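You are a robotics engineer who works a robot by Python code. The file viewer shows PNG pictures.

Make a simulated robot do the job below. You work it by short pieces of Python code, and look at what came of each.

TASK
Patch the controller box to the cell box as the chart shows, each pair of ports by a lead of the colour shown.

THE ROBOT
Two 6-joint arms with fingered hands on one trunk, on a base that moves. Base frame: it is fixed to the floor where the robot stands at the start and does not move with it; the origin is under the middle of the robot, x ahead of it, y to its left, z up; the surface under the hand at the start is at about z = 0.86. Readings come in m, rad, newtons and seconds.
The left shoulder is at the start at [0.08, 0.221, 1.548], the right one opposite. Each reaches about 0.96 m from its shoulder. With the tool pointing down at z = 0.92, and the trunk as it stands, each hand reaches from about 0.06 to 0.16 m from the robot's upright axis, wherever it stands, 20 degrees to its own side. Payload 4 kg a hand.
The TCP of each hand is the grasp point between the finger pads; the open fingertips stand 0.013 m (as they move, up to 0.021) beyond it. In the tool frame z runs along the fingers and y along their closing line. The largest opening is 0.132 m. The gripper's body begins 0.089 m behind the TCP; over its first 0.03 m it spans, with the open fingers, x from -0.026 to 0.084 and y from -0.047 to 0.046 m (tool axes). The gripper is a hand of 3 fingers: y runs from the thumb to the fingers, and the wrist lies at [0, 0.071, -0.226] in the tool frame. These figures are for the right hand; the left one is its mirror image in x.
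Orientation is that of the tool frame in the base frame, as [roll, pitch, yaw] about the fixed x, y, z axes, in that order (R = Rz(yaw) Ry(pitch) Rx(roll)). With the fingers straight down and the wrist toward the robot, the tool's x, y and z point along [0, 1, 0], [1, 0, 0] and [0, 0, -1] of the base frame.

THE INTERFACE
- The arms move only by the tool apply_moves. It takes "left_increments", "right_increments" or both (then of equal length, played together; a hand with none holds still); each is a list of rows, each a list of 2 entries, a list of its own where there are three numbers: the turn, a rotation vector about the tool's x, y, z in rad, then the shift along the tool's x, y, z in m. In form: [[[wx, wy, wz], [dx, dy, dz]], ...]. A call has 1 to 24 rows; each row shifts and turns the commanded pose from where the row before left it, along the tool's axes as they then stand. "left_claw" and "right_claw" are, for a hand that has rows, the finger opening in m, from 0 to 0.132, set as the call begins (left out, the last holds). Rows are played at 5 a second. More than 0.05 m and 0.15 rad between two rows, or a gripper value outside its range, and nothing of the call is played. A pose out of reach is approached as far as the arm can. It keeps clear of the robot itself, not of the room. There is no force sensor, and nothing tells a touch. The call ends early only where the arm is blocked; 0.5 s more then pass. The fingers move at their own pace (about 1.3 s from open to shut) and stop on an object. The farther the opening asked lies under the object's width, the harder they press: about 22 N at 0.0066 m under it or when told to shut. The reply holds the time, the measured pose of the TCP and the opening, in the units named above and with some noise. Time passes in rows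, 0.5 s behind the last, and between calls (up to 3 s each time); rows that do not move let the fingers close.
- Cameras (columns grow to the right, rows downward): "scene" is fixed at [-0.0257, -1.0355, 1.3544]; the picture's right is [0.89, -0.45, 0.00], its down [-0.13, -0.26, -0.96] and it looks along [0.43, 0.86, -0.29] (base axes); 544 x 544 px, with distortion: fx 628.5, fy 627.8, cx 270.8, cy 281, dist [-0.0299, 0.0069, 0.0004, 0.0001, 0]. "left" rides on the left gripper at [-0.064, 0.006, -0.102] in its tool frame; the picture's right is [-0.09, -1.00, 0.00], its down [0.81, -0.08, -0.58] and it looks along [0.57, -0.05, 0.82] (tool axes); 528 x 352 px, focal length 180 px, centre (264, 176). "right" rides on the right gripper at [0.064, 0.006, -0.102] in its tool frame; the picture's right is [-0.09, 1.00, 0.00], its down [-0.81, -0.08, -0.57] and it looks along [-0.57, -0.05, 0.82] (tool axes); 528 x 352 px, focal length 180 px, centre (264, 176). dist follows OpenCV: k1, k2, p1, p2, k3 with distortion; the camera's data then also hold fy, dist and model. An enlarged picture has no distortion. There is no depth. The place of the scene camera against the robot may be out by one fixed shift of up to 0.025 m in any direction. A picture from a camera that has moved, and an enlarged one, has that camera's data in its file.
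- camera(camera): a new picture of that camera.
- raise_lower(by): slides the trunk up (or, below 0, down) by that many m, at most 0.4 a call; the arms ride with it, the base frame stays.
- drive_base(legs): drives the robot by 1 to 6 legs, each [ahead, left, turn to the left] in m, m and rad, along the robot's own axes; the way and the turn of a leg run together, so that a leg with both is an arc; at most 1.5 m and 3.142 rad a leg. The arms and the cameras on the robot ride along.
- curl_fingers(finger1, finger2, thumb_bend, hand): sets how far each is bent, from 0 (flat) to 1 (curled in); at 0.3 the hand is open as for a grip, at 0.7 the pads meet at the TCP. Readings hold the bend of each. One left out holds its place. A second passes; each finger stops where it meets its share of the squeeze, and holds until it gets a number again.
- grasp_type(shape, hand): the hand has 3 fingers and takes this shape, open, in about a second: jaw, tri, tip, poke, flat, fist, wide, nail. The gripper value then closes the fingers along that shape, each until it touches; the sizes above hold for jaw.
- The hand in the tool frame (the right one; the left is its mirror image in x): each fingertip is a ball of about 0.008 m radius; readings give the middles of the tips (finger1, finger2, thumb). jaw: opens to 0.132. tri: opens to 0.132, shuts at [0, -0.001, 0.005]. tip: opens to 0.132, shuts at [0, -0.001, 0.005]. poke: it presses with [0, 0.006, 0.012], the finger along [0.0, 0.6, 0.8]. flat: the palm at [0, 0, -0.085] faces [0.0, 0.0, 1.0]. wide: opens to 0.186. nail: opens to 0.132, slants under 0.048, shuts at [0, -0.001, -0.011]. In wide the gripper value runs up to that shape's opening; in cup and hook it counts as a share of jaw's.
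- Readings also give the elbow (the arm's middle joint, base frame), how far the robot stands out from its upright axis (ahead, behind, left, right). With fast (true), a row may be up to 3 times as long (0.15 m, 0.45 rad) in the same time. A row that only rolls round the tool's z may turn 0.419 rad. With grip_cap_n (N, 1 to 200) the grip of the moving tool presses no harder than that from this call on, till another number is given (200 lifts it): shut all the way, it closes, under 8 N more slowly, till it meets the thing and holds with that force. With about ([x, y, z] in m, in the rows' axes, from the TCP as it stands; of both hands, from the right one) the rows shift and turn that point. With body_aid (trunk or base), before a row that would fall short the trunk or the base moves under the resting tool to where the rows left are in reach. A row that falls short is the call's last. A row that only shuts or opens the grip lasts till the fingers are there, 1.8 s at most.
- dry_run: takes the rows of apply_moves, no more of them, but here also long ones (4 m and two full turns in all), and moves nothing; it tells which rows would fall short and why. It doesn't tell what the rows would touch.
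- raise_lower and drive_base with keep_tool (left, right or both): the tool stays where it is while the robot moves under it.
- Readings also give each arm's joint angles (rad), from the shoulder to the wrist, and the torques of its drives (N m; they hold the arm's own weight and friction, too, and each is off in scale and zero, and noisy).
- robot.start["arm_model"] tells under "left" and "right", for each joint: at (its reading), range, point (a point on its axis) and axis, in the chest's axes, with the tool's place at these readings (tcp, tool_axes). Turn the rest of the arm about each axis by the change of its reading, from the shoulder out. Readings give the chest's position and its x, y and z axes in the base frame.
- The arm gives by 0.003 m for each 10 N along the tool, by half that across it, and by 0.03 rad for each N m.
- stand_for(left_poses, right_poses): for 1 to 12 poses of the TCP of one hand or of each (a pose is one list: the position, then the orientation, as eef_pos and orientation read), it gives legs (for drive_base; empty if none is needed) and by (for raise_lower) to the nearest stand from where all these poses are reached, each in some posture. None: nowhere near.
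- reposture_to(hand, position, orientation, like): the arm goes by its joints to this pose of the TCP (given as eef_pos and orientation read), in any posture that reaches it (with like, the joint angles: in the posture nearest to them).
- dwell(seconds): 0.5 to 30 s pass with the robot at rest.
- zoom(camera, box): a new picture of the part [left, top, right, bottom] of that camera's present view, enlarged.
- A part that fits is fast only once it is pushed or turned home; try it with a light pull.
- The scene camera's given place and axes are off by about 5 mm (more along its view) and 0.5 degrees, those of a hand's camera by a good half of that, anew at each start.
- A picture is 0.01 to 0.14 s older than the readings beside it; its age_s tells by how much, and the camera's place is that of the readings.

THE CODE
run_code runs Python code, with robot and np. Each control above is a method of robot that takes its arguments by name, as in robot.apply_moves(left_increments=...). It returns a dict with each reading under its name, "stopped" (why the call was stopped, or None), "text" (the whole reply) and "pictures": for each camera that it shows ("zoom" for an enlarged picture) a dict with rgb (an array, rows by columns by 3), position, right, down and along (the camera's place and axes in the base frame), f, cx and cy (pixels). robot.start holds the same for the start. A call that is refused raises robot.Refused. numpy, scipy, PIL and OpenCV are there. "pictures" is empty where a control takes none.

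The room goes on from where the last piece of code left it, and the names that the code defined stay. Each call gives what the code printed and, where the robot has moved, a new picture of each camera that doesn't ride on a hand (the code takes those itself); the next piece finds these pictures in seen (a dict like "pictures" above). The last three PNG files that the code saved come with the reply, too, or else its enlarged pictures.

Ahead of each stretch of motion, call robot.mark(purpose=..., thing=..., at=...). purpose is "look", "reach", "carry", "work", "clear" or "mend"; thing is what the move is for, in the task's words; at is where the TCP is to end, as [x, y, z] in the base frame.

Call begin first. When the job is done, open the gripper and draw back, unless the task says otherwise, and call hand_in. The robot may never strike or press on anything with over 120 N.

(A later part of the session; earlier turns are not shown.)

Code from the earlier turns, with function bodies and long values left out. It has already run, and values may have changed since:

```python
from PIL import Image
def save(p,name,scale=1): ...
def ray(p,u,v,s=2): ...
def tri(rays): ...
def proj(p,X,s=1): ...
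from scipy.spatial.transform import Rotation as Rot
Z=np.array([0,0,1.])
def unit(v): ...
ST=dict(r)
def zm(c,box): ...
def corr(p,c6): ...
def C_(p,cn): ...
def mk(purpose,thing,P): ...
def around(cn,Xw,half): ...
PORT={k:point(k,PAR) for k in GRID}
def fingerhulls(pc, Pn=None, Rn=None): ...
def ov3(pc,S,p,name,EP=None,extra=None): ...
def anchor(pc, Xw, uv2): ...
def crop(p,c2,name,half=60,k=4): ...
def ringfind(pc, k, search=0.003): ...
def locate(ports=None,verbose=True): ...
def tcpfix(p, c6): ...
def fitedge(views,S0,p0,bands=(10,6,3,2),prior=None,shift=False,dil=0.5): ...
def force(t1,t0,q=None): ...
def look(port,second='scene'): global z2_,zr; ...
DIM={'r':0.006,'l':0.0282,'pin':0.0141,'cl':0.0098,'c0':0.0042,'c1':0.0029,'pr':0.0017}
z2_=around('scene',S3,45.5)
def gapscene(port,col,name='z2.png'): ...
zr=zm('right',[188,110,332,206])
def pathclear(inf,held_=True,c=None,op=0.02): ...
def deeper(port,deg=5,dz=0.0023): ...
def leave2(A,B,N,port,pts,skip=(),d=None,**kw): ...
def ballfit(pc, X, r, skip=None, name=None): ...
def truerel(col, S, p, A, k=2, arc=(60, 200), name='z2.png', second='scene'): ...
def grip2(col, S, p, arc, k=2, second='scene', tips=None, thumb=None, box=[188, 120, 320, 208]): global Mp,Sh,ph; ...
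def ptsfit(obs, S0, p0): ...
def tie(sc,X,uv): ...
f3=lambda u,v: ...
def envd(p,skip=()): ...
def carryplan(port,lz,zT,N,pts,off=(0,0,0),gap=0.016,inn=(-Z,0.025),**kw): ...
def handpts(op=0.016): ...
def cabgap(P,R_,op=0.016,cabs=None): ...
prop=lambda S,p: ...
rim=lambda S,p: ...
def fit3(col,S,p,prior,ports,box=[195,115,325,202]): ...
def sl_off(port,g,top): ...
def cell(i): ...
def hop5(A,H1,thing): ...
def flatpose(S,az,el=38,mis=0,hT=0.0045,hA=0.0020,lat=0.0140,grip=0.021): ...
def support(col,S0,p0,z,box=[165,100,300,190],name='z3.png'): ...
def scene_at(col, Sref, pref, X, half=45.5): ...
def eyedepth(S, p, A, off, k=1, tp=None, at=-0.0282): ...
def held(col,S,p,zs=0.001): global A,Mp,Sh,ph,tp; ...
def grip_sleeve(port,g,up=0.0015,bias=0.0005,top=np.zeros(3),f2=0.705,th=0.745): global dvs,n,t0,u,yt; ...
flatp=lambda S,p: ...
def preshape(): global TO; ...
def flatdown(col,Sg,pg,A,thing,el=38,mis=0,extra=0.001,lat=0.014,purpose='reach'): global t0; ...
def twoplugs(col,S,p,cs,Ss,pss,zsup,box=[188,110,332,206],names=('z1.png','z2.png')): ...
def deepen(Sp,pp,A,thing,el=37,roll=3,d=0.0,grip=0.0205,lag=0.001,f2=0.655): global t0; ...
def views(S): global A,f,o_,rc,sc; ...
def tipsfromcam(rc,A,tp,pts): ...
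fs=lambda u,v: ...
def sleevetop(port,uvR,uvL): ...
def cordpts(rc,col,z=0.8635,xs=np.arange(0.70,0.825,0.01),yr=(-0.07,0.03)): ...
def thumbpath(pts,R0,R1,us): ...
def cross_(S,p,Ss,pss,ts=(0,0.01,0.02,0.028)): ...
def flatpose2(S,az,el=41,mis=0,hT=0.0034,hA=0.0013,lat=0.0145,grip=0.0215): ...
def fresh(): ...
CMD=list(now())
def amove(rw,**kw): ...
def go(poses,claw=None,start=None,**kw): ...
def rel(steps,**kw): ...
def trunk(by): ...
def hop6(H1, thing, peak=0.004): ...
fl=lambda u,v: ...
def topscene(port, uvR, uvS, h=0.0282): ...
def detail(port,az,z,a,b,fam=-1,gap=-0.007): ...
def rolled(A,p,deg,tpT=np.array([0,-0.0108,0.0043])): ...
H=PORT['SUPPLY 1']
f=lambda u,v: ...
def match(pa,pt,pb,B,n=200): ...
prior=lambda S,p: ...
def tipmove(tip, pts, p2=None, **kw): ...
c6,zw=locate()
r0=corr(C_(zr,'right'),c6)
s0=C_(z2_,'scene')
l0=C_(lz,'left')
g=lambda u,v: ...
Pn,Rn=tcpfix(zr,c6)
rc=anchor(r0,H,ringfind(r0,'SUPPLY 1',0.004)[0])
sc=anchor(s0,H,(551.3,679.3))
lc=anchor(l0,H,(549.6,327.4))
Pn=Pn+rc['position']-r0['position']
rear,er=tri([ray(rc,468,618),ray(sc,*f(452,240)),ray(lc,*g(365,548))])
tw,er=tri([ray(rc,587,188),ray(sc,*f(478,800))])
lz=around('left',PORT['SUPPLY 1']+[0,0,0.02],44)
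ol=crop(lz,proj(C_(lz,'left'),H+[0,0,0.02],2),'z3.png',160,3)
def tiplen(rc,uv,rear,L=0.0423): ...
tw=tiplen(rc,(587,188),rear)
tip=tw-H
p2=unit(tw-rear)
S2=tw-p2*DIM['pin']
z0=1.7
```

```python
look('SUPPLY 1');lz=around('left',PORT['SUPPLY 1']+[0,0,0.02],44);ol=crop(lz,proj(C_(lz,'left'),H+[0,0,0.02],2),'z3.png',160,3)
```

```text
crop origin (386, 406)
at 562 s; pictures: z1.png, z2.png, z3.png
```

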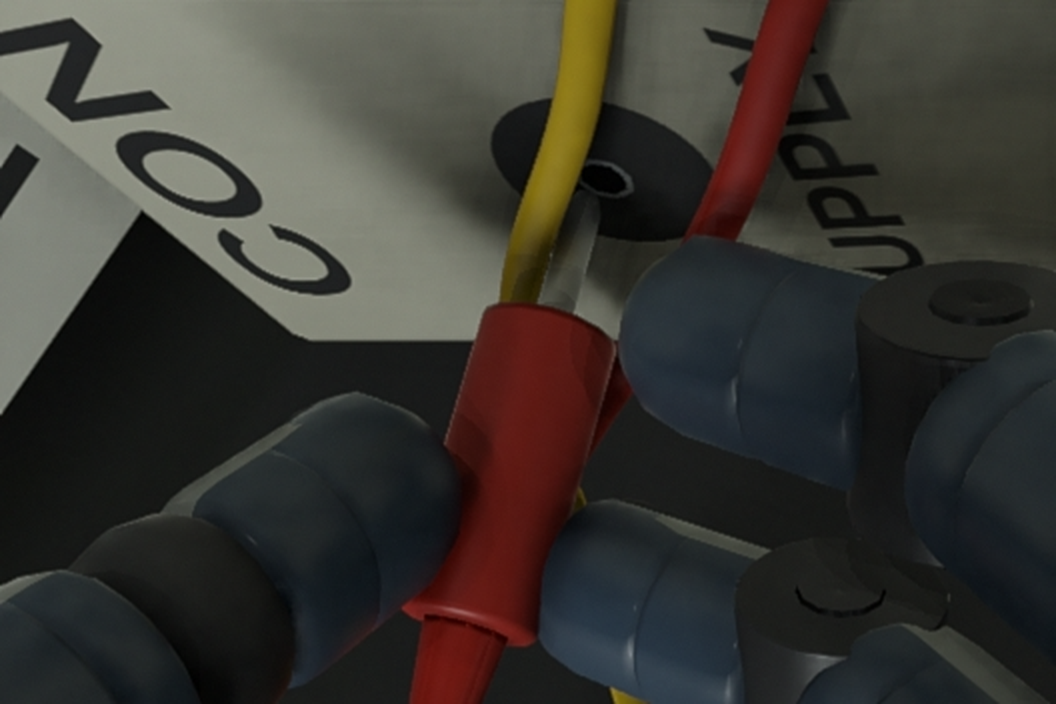

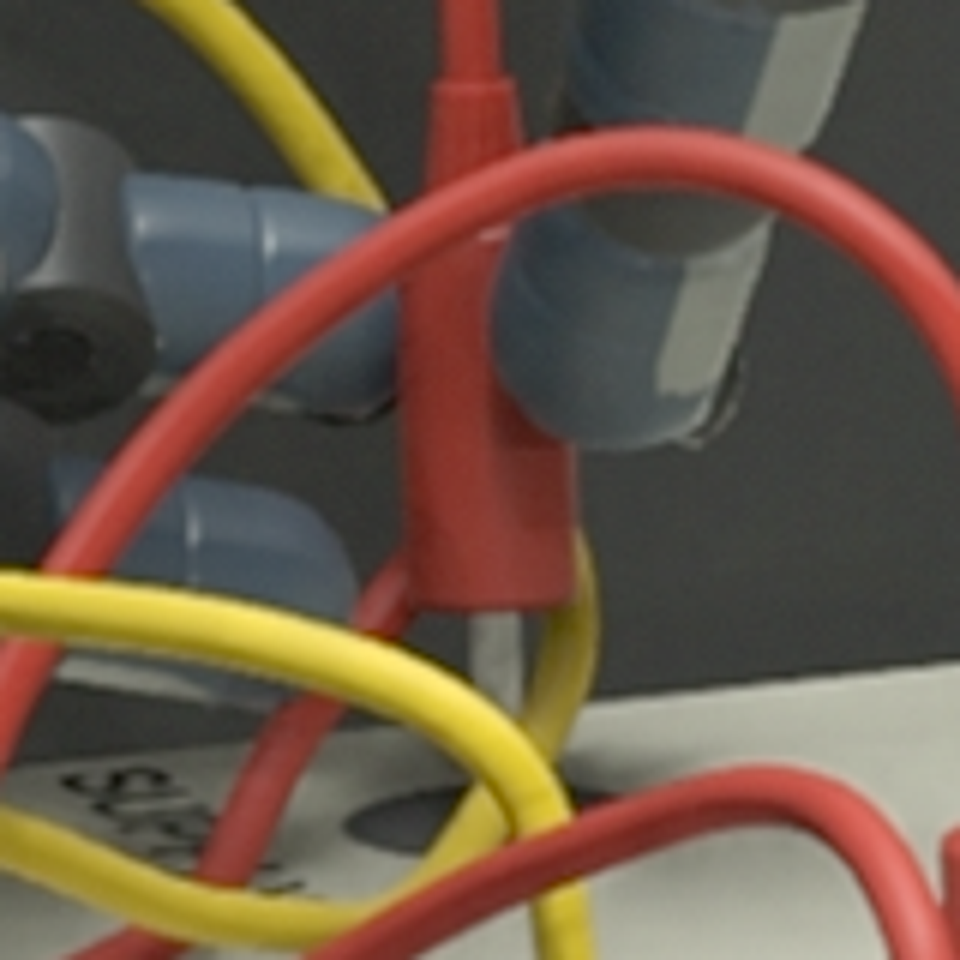

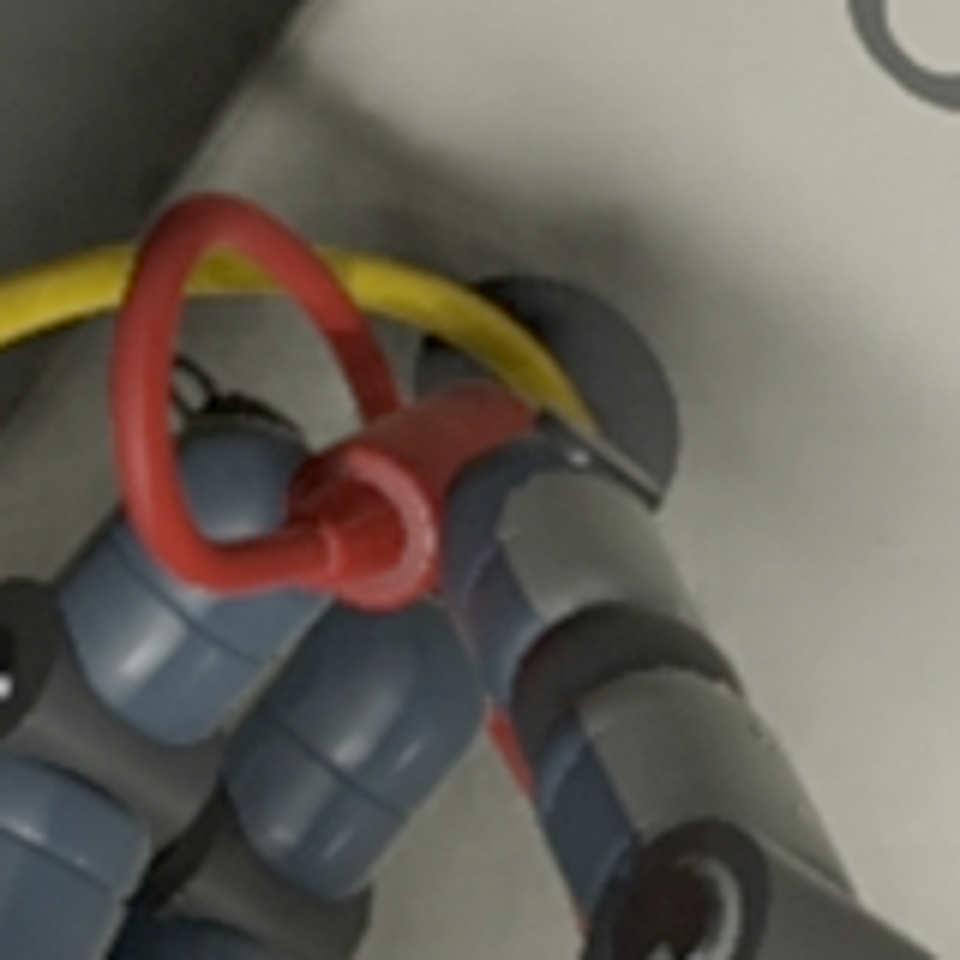

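```python
save(z2_,'z2.png',2);save(lz,'z3.png',2);zw=zm('right',[130,80,460,300]);save(zw,'z1.png',2)
```

```text
at 562 s; pictures: z2.png, z3.png, z1.png
```

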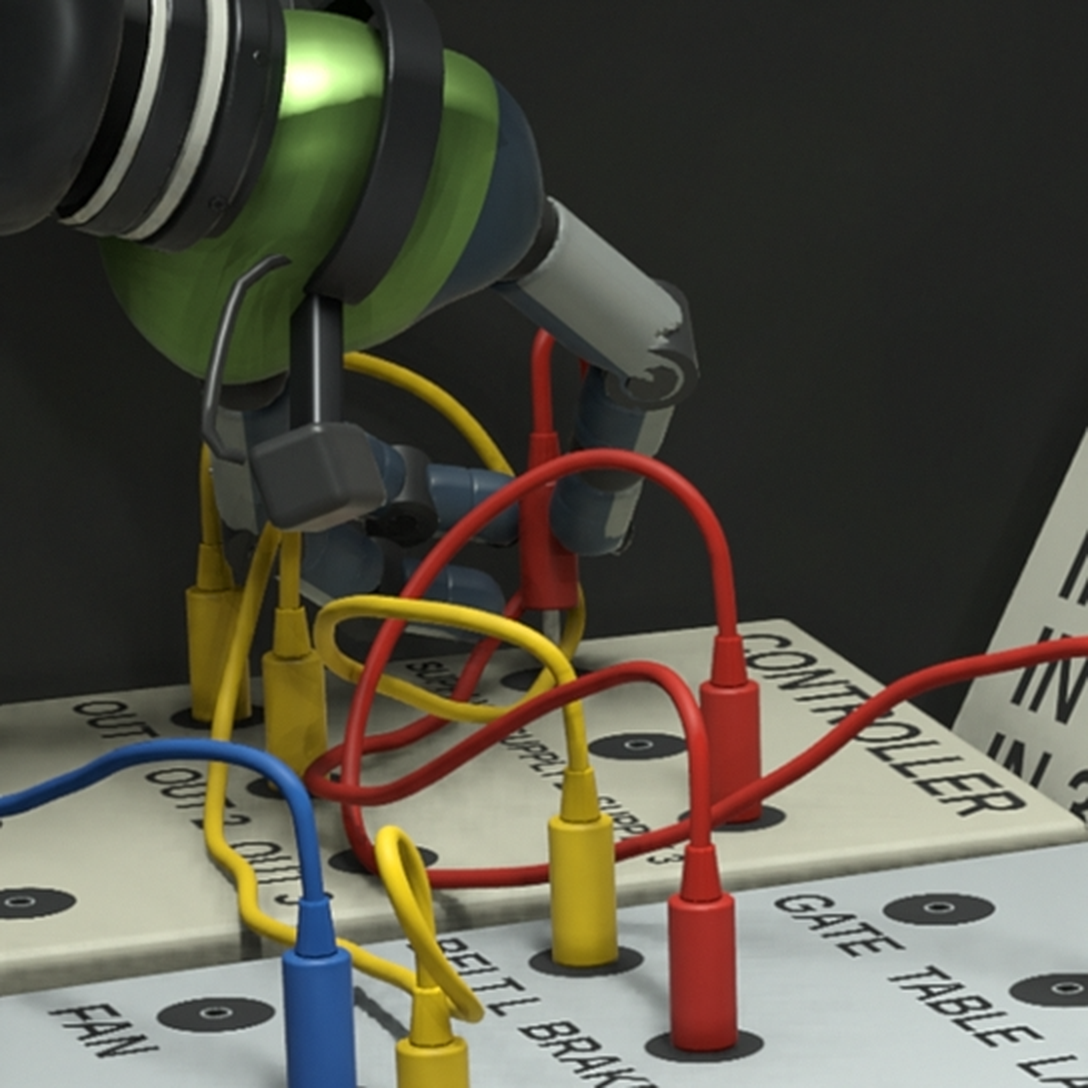

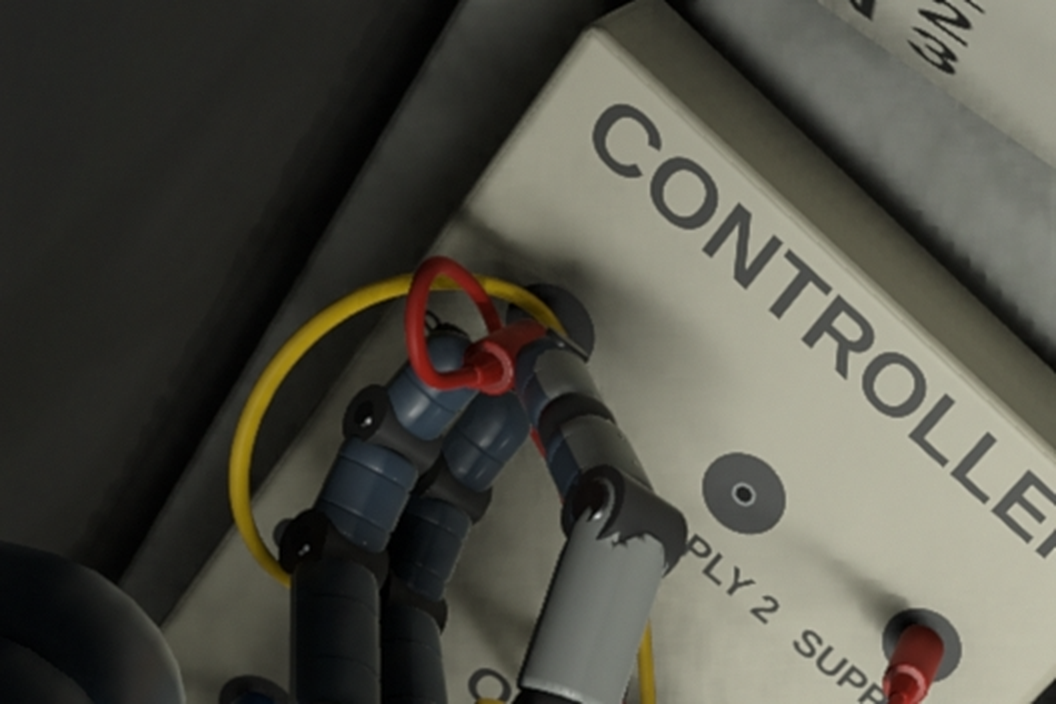

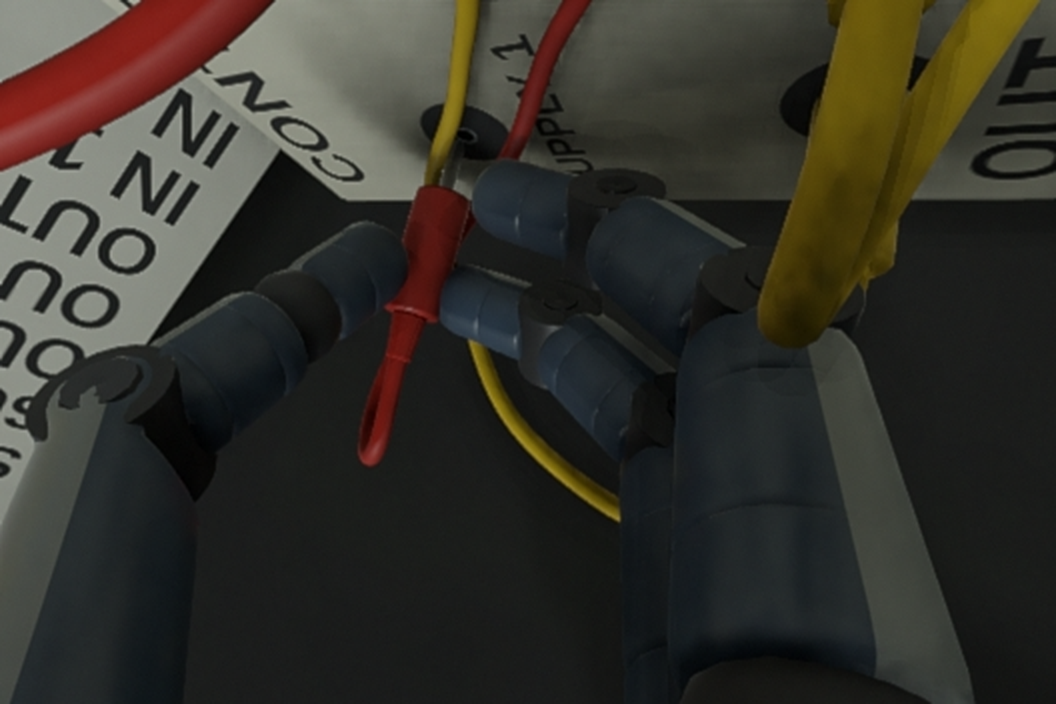

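```python
c6,zw=locate();r0=corr(C_(zr,'right'),c6);s0=C_(z2_,'scene');l0=C_(lz,'left');g=lambda u,v:(ol[0]+u/3,ol[1]+v/3)
Pn,Rn=tcpfix(zr,c6);print(ringfind(r0,'SUPPLY 1',0.004));rc=anchor(r0,H,(605,178));sc=anchor(s0,H,(551.3,679.3));lc=anchor(l0,H,(549.6,327.4));Pn=Pn+rc['position']-r0['position']
rear,er=tri([ray(rc,468,618),ray(sc,*f(472,220)),ray(lc,*g(362,530))]);print('rear',(rear-H)*1e3,er)
tw=tiplen(rc,(587,188),rear);print('tip',(tw-H)*1e3,'in the scene crop',(proj(sc,tw,2)-[386,406])*3)
p0=unit(tw-rear);prior=lambda S,p:np.r_[(S+p*DIM['pin']-tw)/0.001,(S-p*DIM['l']-rear)/0.0005]
S2,p2,EP,e,sh,pp=fitedge([(rc,fingerhulls(rc,Pn,Rn),1),(sc,fingerhulls(sc,Pn,Rn),1)],tw-p0*DIM['pin'],p0,bands=(5,3,2),prior=prior)
ov3(pp[0],S2,p2,'z1.png',EP[0],extra=H);ov3(pp[1],S2,p2,'z2.png',EP[1],extra=H);c=proj(pp[1],S2,2);w=150;Image.open('z2.png').crop((int(c[0]-w),int(c[1]-w*1.2),int(c[0]+w),int(c[1]+w*1.2))).resize((750,900),Image.BICUBIC).save('z2.png')
tip=S2+p2*DIM['pin']-H;print(tip*1e3,p2,e)
```

```text
ports ['SUPPLY 1'] [ 0.0002 -0.0013 -0.0004  0.0004  0.0001 -0.    ] res 0.2
(array([603.1597, 173.3382]), np.float64(0.6666666666666666))
rear [ 0.5765  1.5937 44.1499] [np.float64(0.0002565515122359688), np.float64(0.00037694790122266635), np.float64(0.0001531887670395256)]
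tip [ 0.5693 -1.3309  1.9511] in the scene crop [507.5721 796.6741]
[-0.354  -2.1438  2.595 ] [-0.0327 -0.097  -0.9948] 0.4595988149350698
at 562 s; pictures: z1.png, z2.png
```

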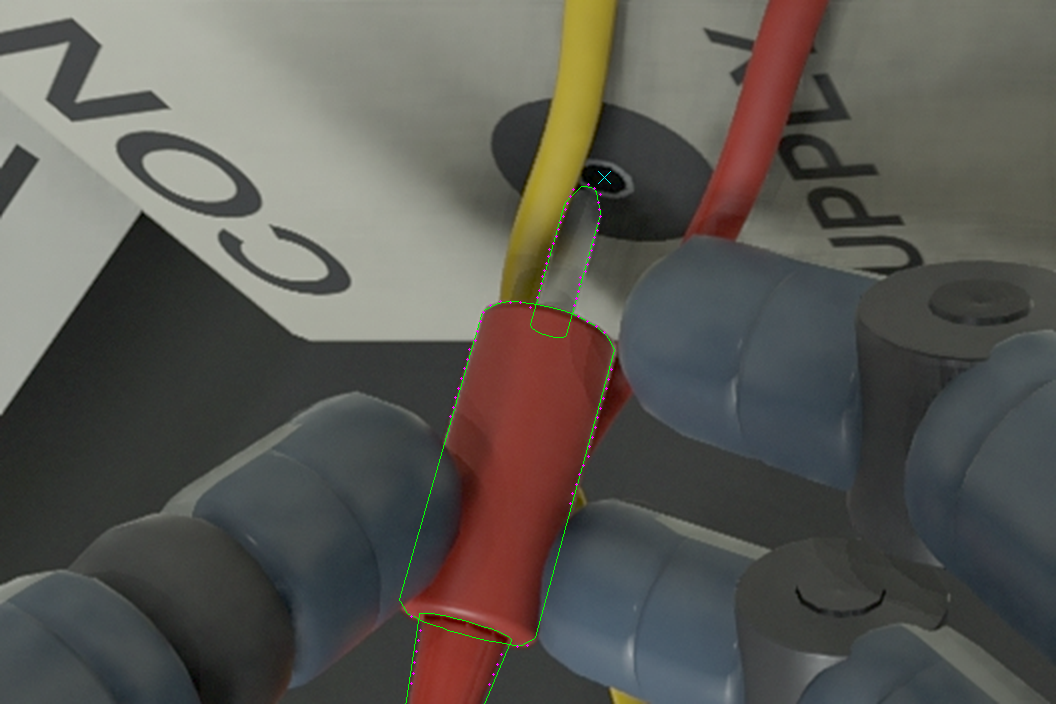

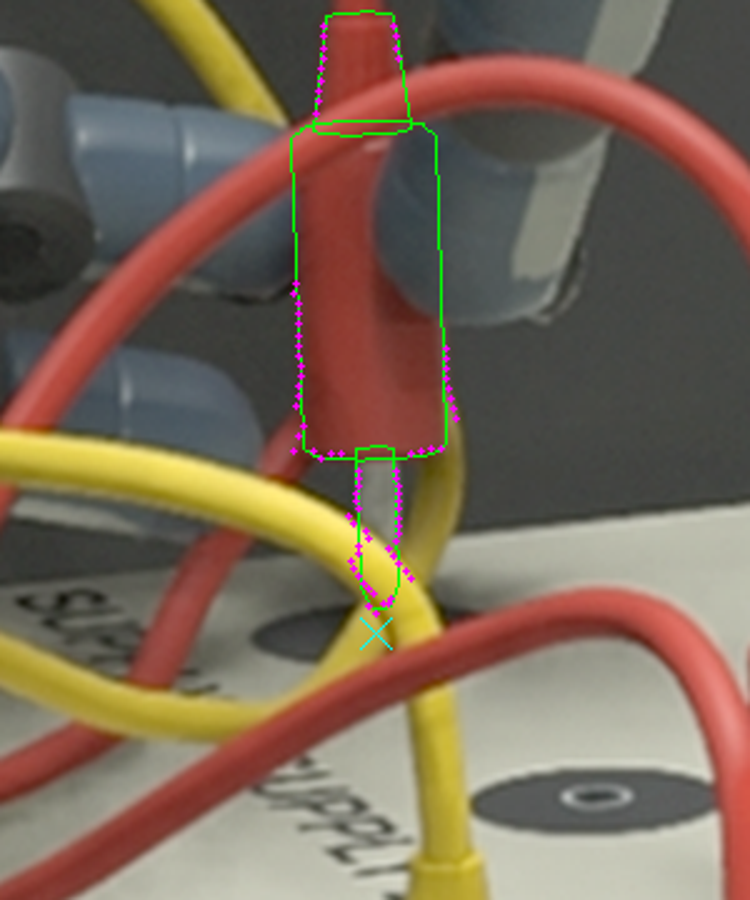

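```python
tip=np.array([0.0,-0.0018,0.0023]);p2=unit([-0.015,-0.075,-1]);S2=H+tip-p2*DIM['pin'];Sh,ph=Rn.T@(S2-Pn),Rn.T@p2
mk('work','plug into SUPPLY 1',CMD[0]+[0,0,-0.009]);t0=ST['right_joint torques']
tipmove(tip,np.array([[0,-0.6,2.4],[0,0,2.0],[0,0,1.0]])/1e3,p2) if False else None
tt=Sh+ph*DIM['pin'];P,R_=CMD;T0=P+R_@tt;rv=np.cross(p2,-Z);ps=[]
for q,u in(([0,-0.7,2.4],0.6),([0,0,2.0],1),([0,0,0.5],1),([0,0,-2],1),([0,0,-4.5],1),([0,0,-7],1)):
    R1=Rot.from_rotvec(rv*u).as_matrix()@R_;ps.append((T0+np.array(q)/1e3-tip-R1@tt,R1))
go(ps);print(ST['right_fingertips'],force(ST['right_joint torques'],t0))
```

```text
t 563.4 err [ 1.1 -0.8  0.2] to CMD [ 1.1 -0.8  0.2] [ 0.003 -0.004 -0.002] cz 1.5404
[[0.0118, 0.0218, 0.0039], [-0.0126, 0.0125, 0.0048], [-0.0001, -0.0086, 0.004]] [-0.6976 -0.2152 -3.1704]
at 563 s; pictures: scene
```

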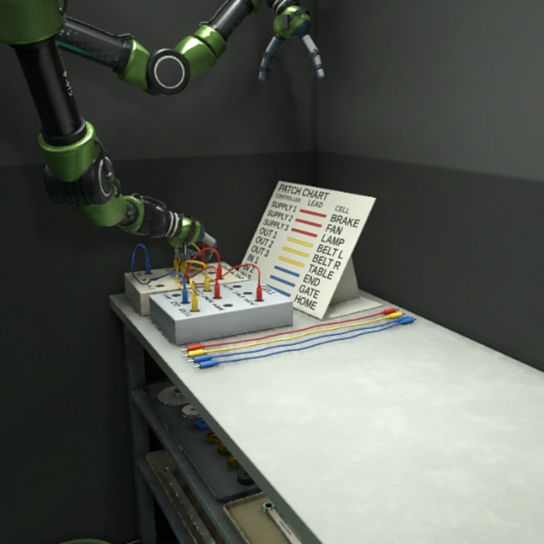

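```python
look('SUPPLY 1');lz=around('left',PORT['SUPPLY 1']+[0,0,0.02],44);ol=crop(lz,proj(C_(lz,'left'),H+[0,0,0.02],2),'z3.png',160,3)
```

```text
crop origin (386, 406)
at 563 s; pictures: z1.png, z2.png, z3.png
```

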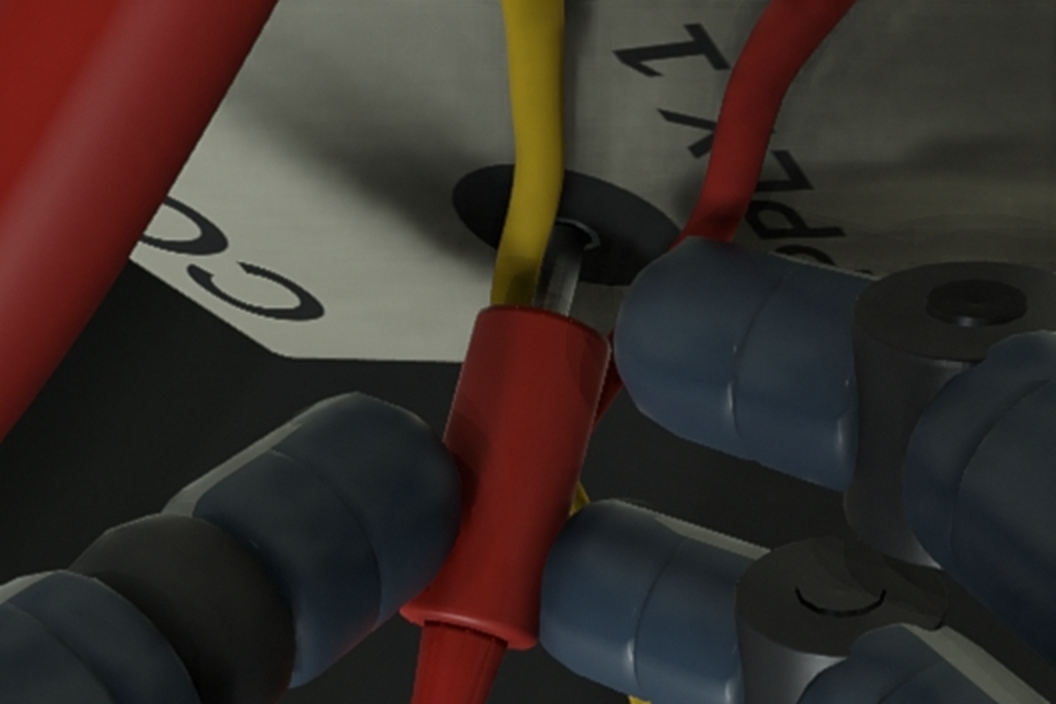

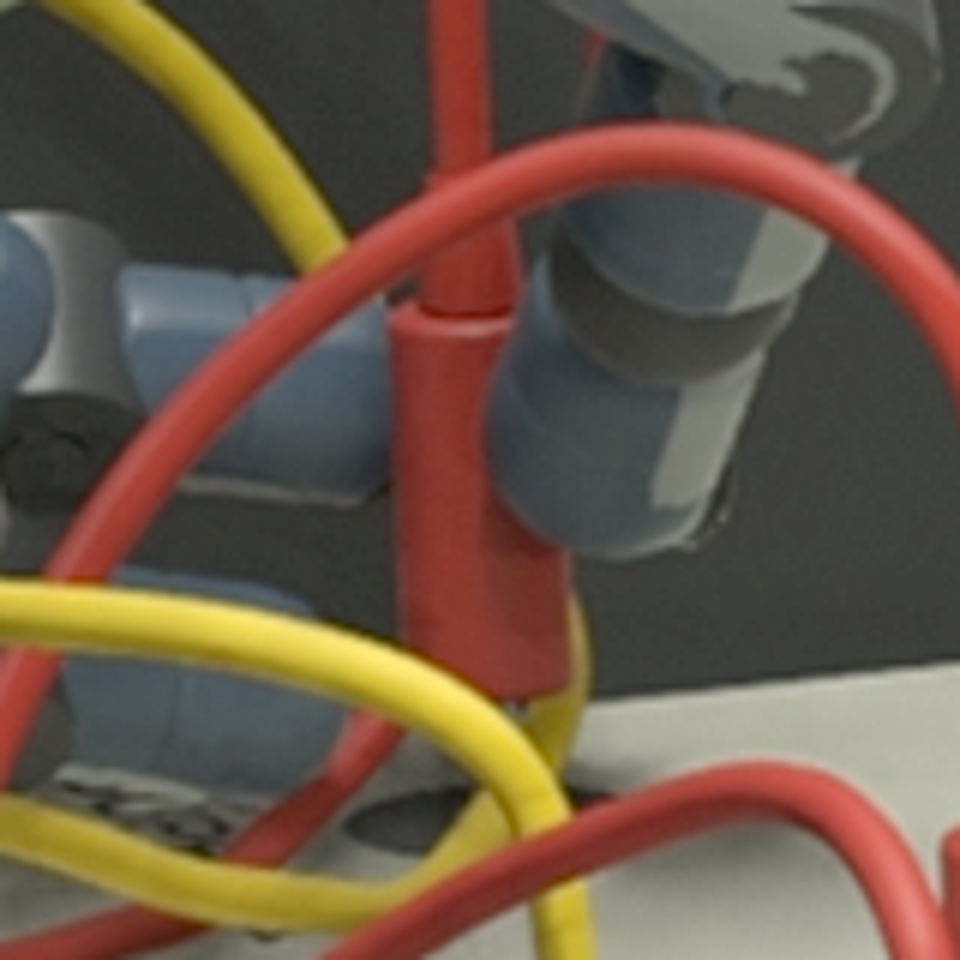

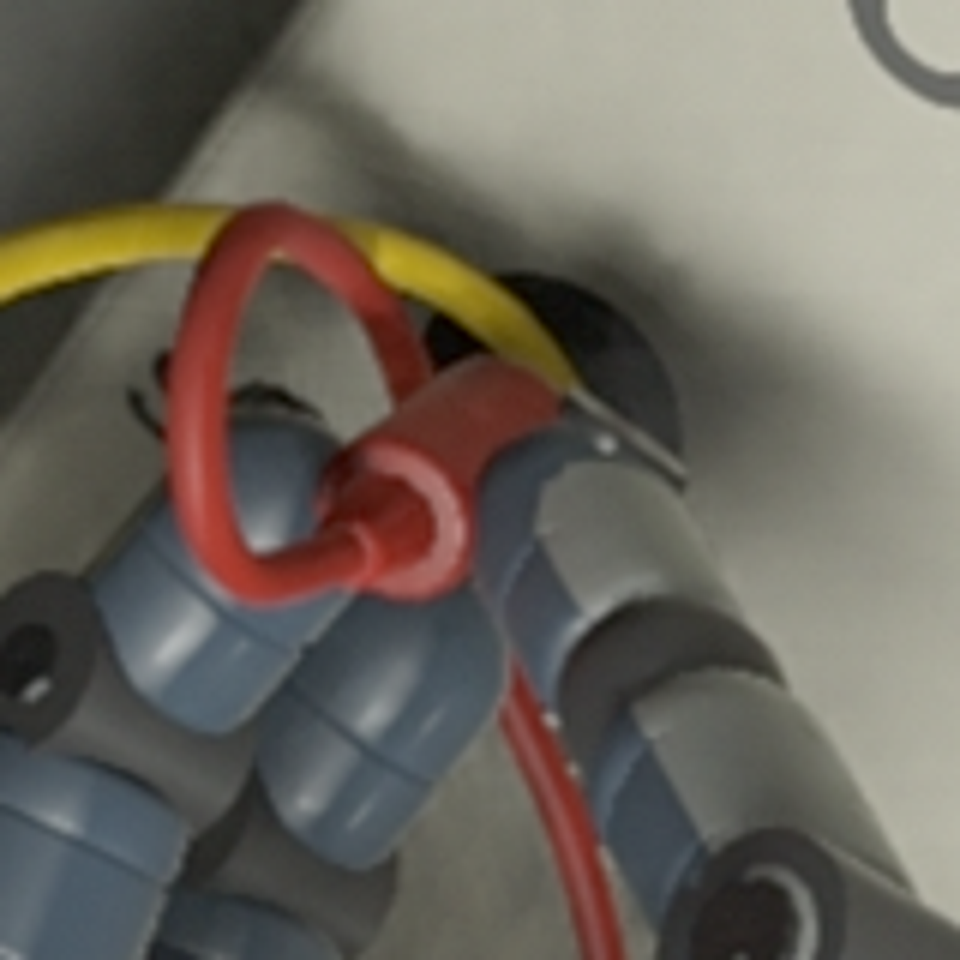

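```python
c6,zw=locate();r0=corr(C_(zr,'right'),c6);s0=C_(z2_,'scene');l0=C_(lz,'left');g=lambda u,v:(ol[0]+u/3,ol[1]+v/3)
Pn,Rn=tcpfix(zr,c6);fr=ringfind(r0,'SUPPLY 1',0.004);print(fr);rc=anchor(r0,H,fr[0]);sc=anchor(s0,H,(551.3,679.3));lc=anchor(l0,H,(549.6,327.4));Pn=Pn+rc['position']-r0['position']
rear,er=tri([ray(rc,468,620),ray(sc,*f(468,312)),ray(lc,*g(397,520))]);print('rear',(rear-H)*1e3,er)
z_=zm('right',[180,110,345,260]);rw_=corr(C_(z_,'right'),c6);rw_['position']=rc['position'];save(z_,'z1.png',2);save(lz,'z3.png',2);save(z2_,'z2.png',2)
Lr=[g(*q) for q in[(280,225),(350,270),(400,340),(425,400),(470,520),(515,690),(560,800),(600,950)]]
for pt in[(800,10),(750,90),(730,170),(710,230),(612,370),(598,415)]: print(pt,match(rc,pt,lc,Lr))
```

```text
ports [] [0. 0. 0. 0. 0. 0.] res 0.0
(array([566.9793, 227.0635]), np.float64(0.625))
rear [-0.2715  0.9387 37.2978] [np.float64(0.0003974579476129653), np.float64(0.000559097252112552), np.float64(0.0004947822458341009)]
(800, 10) ([-34.9, -24.7, 1.0], np.float64(0.0), [564.0, 494.0])
(750, 90) ([-28.0, -17.8, 1.2], np.float64(0.01), [554.0, 457.0])
(730, 170) ([-13.4, 3.4, -6.5], np.float64(0.0), [520.0, 352.0])
(710, 230) ([-6.0, 13.3, -6.6], np.float64(0.02), [499.0, 303.0])
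(612, 370) ([0.9, 13.2, 8.0], np.float64(0.01), [495.0, 296.0])
(598, 415) ([3.6, 16.4, 11.3], np.float64(0.05), [484.0, 282.0])
at 563 s; pictures: z1.png, z3.png, z2.png
```

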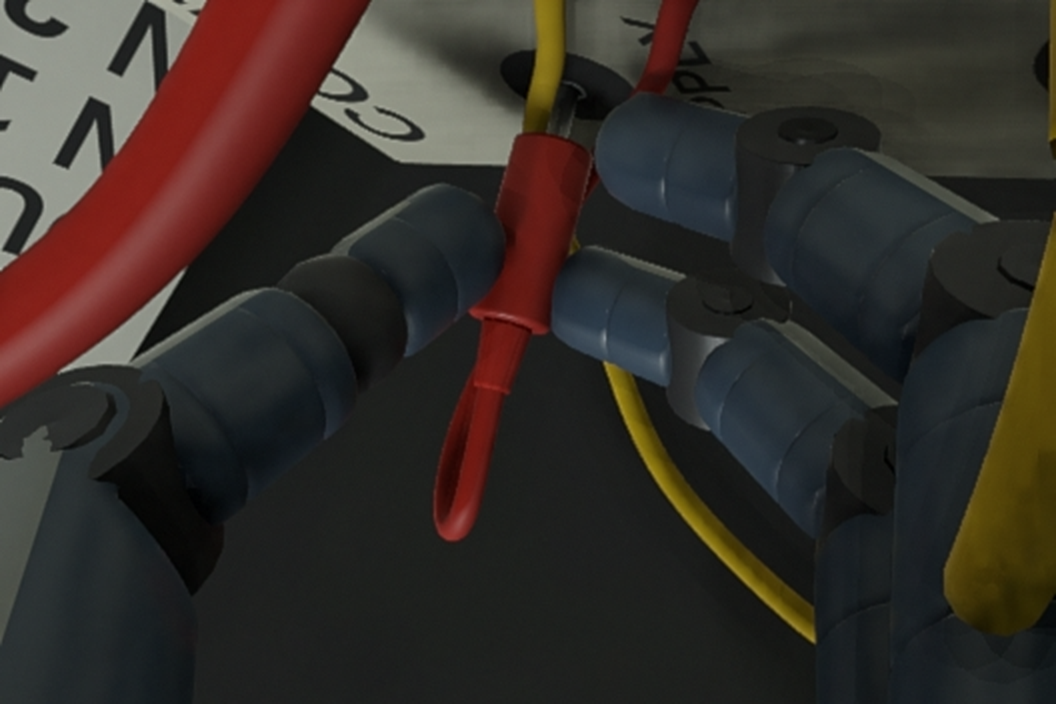

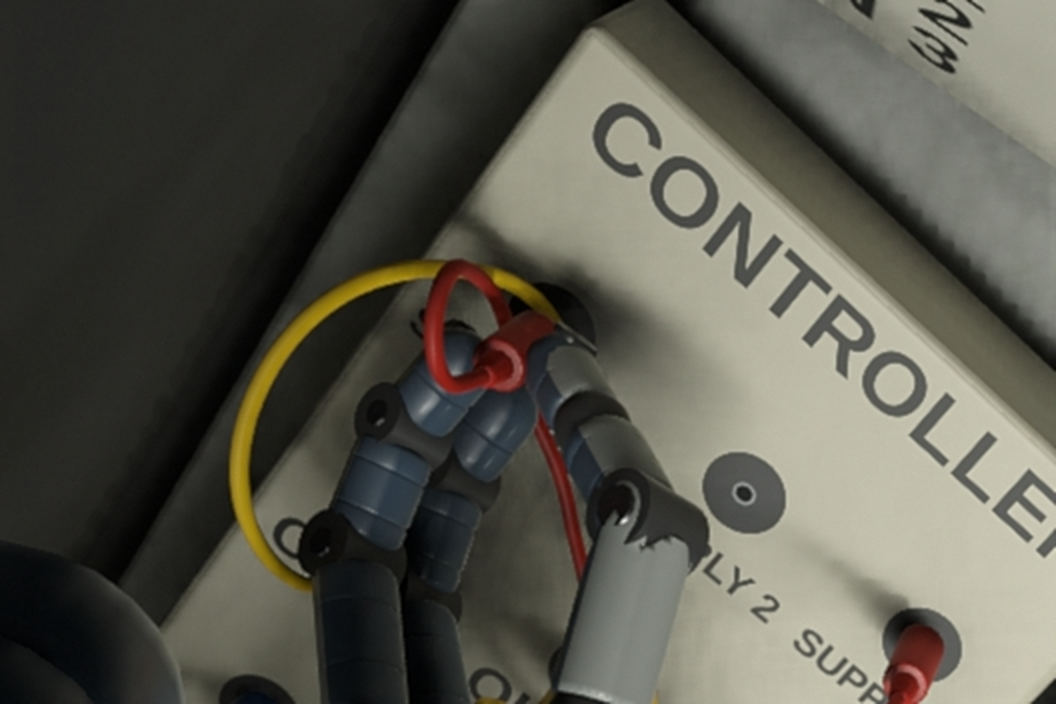

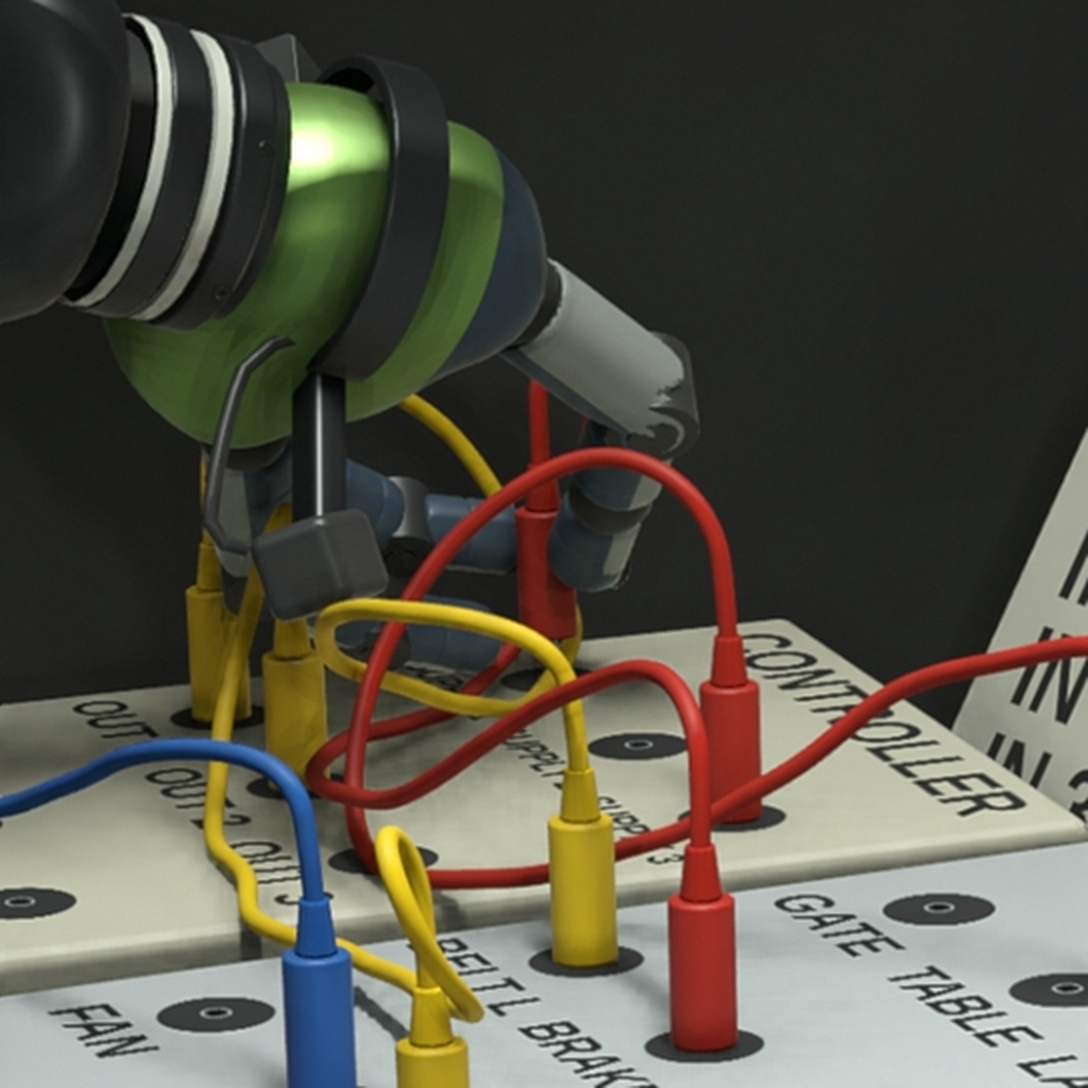

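```python
mk('work','plug into SUPPLY 1',CMD[0]+[0,0,-0.002]);rel([[0,0,-0.0012],[0,0,-0.0012]]);print(force(ST['right_joint torques'],t0))
print(gapscene('SUPPLY 1','red'))
PH=(CMD[0].copy(),CMD[1].copy())
```

```text
t 564.3 None moved [ 0.0123 -0.7404  0.4572] asked [ 0.   0.  -2.4] to CMD [1.2 0.2 2.8] [[0.0122, 0.0198, 0.005], [-0.0126, 0.0125, 0.0048], [-0.0001, -0.0086, 0.004]] [0.63, 0.68, 0.69]
[-0.9807 -0.5612 -5.1511]
gap by scene [12.3, -3.0, -3.0] ring 0.36
-0.003
at 564 s; pictures: scene, z2.png
```

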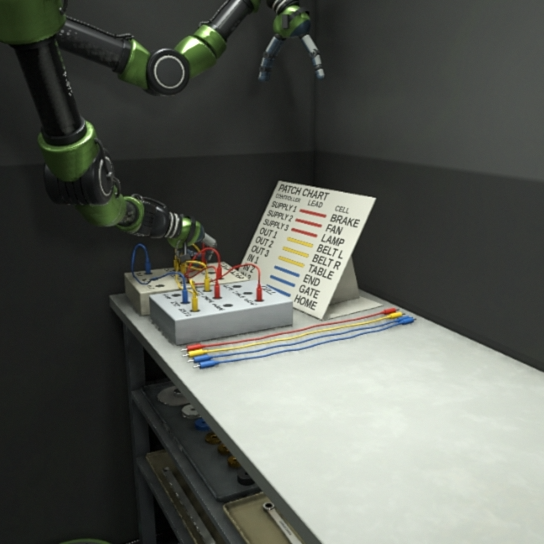

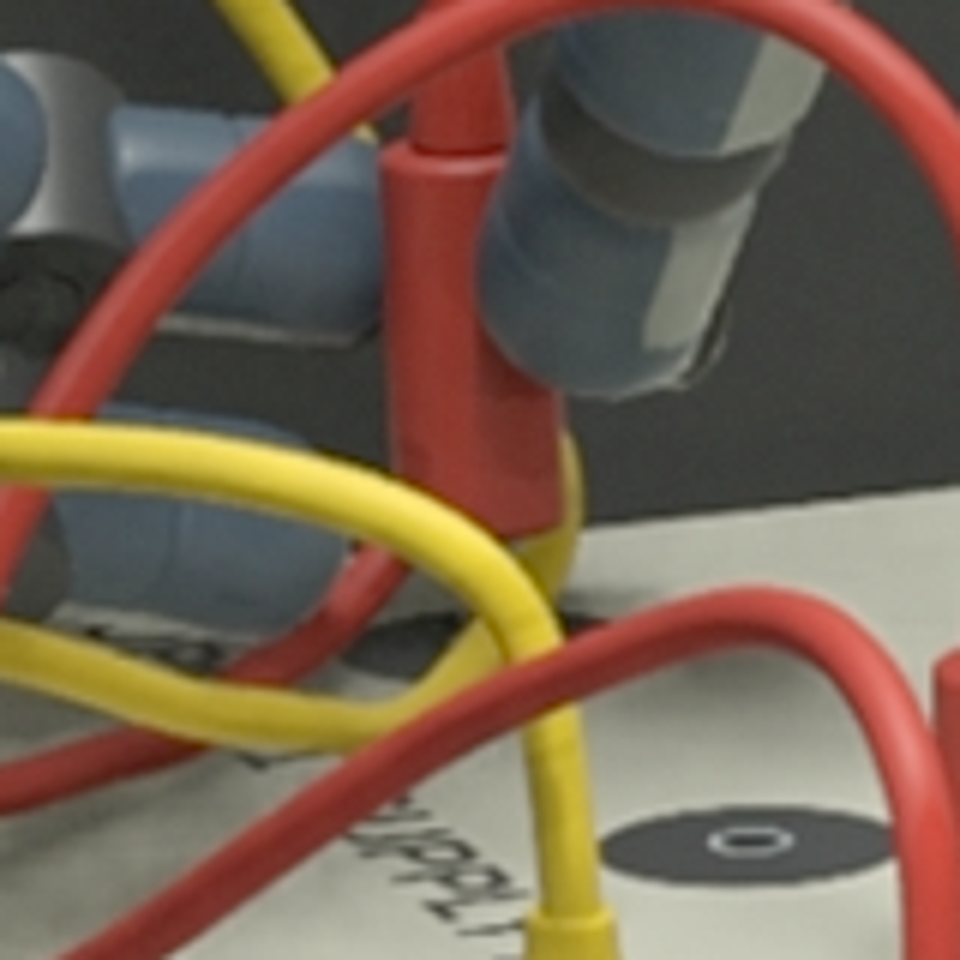

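```python
look('SUPPLY 1')
```

```text
crop origin (386, 406)
at 564 s; pictures: z1.png, z2.png
```

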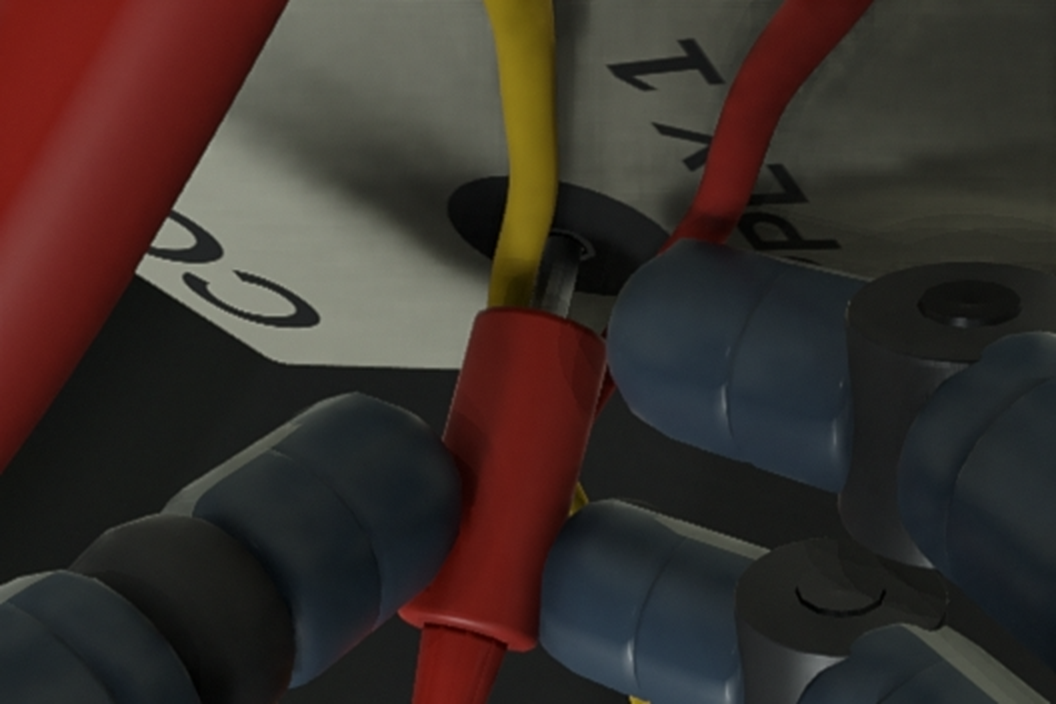

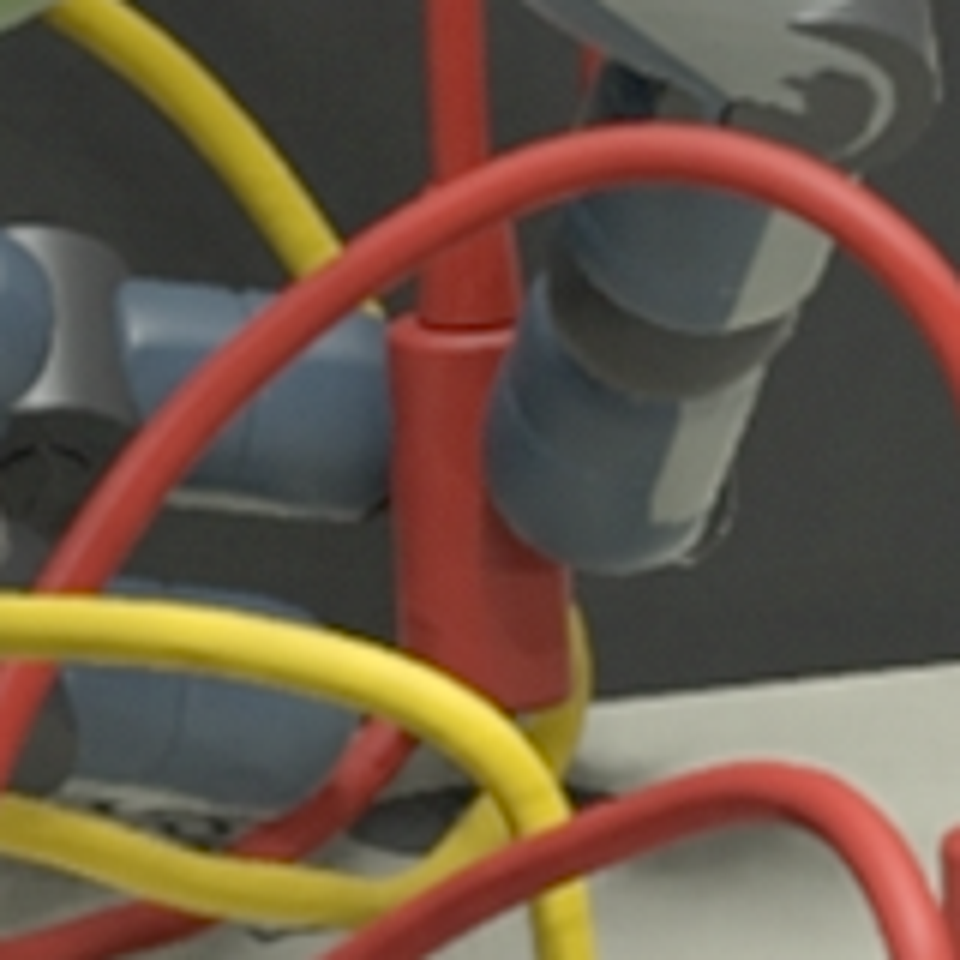

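```python
d=np.array([-0.010,-0.020,0.032]);mk('clear','second red lead at SUPPLY 1 (let its loop unwind)',CMD[0]+d)
rel([[0,0,0.0008],[0,0,0.0012],[0,0,0.001],d*0.15,d*0.3,d*0.35,d*0.2],right_claw=0.026,grip_cap_n=200)
```

```text
t 566.9 None moved [-10.8824 -20.8705  31.1037] asked [-10. -20.  35.] to CMD [ 0.3 -0.7 -1.1] [[0.0119, 0.0203, 0.0045], [-0.0123, 0.0213, 0.0049], [0.0003, -0.0226, 0.0037]] [0.62, 0.62, 0.62]
at 567 s; pictures: scene, 2410_zoom.png, 2412_zoom.png, 2413_zoom.png
```

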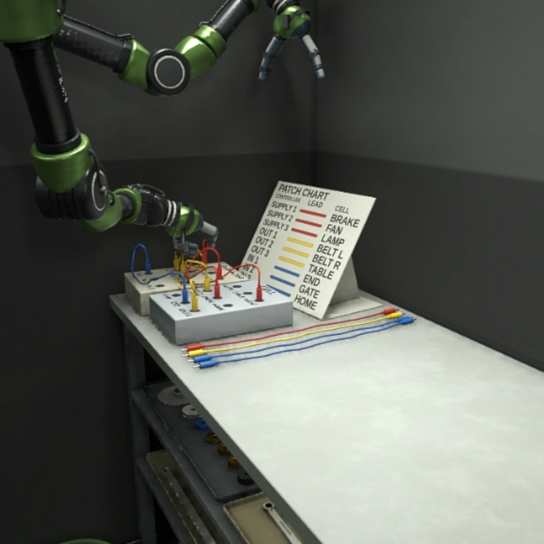

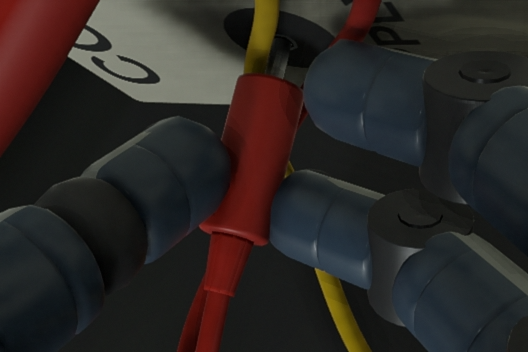

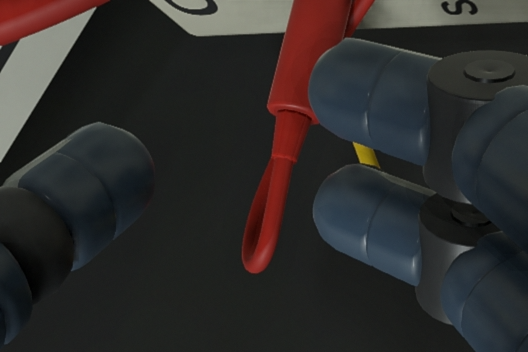

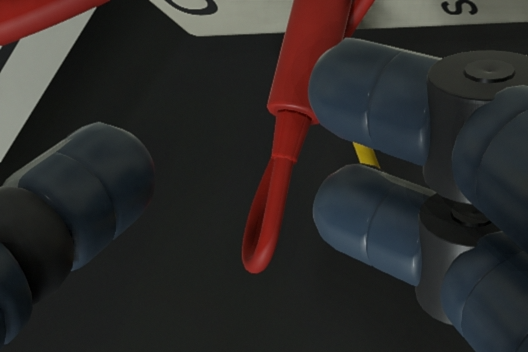

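```python
z2_=around('scene',H+[0,0,0.03],45.5);save(z2_,'z2.png',2);lz=around('left',H+[0,0,0.02],44);save(lz,'z3.png',2);zr=zm('right',[170,50,368,182]);save(zr,'z1.png',2)
```

```text
at 567 s; pictures: z2.png, z3.png, z1.png
```

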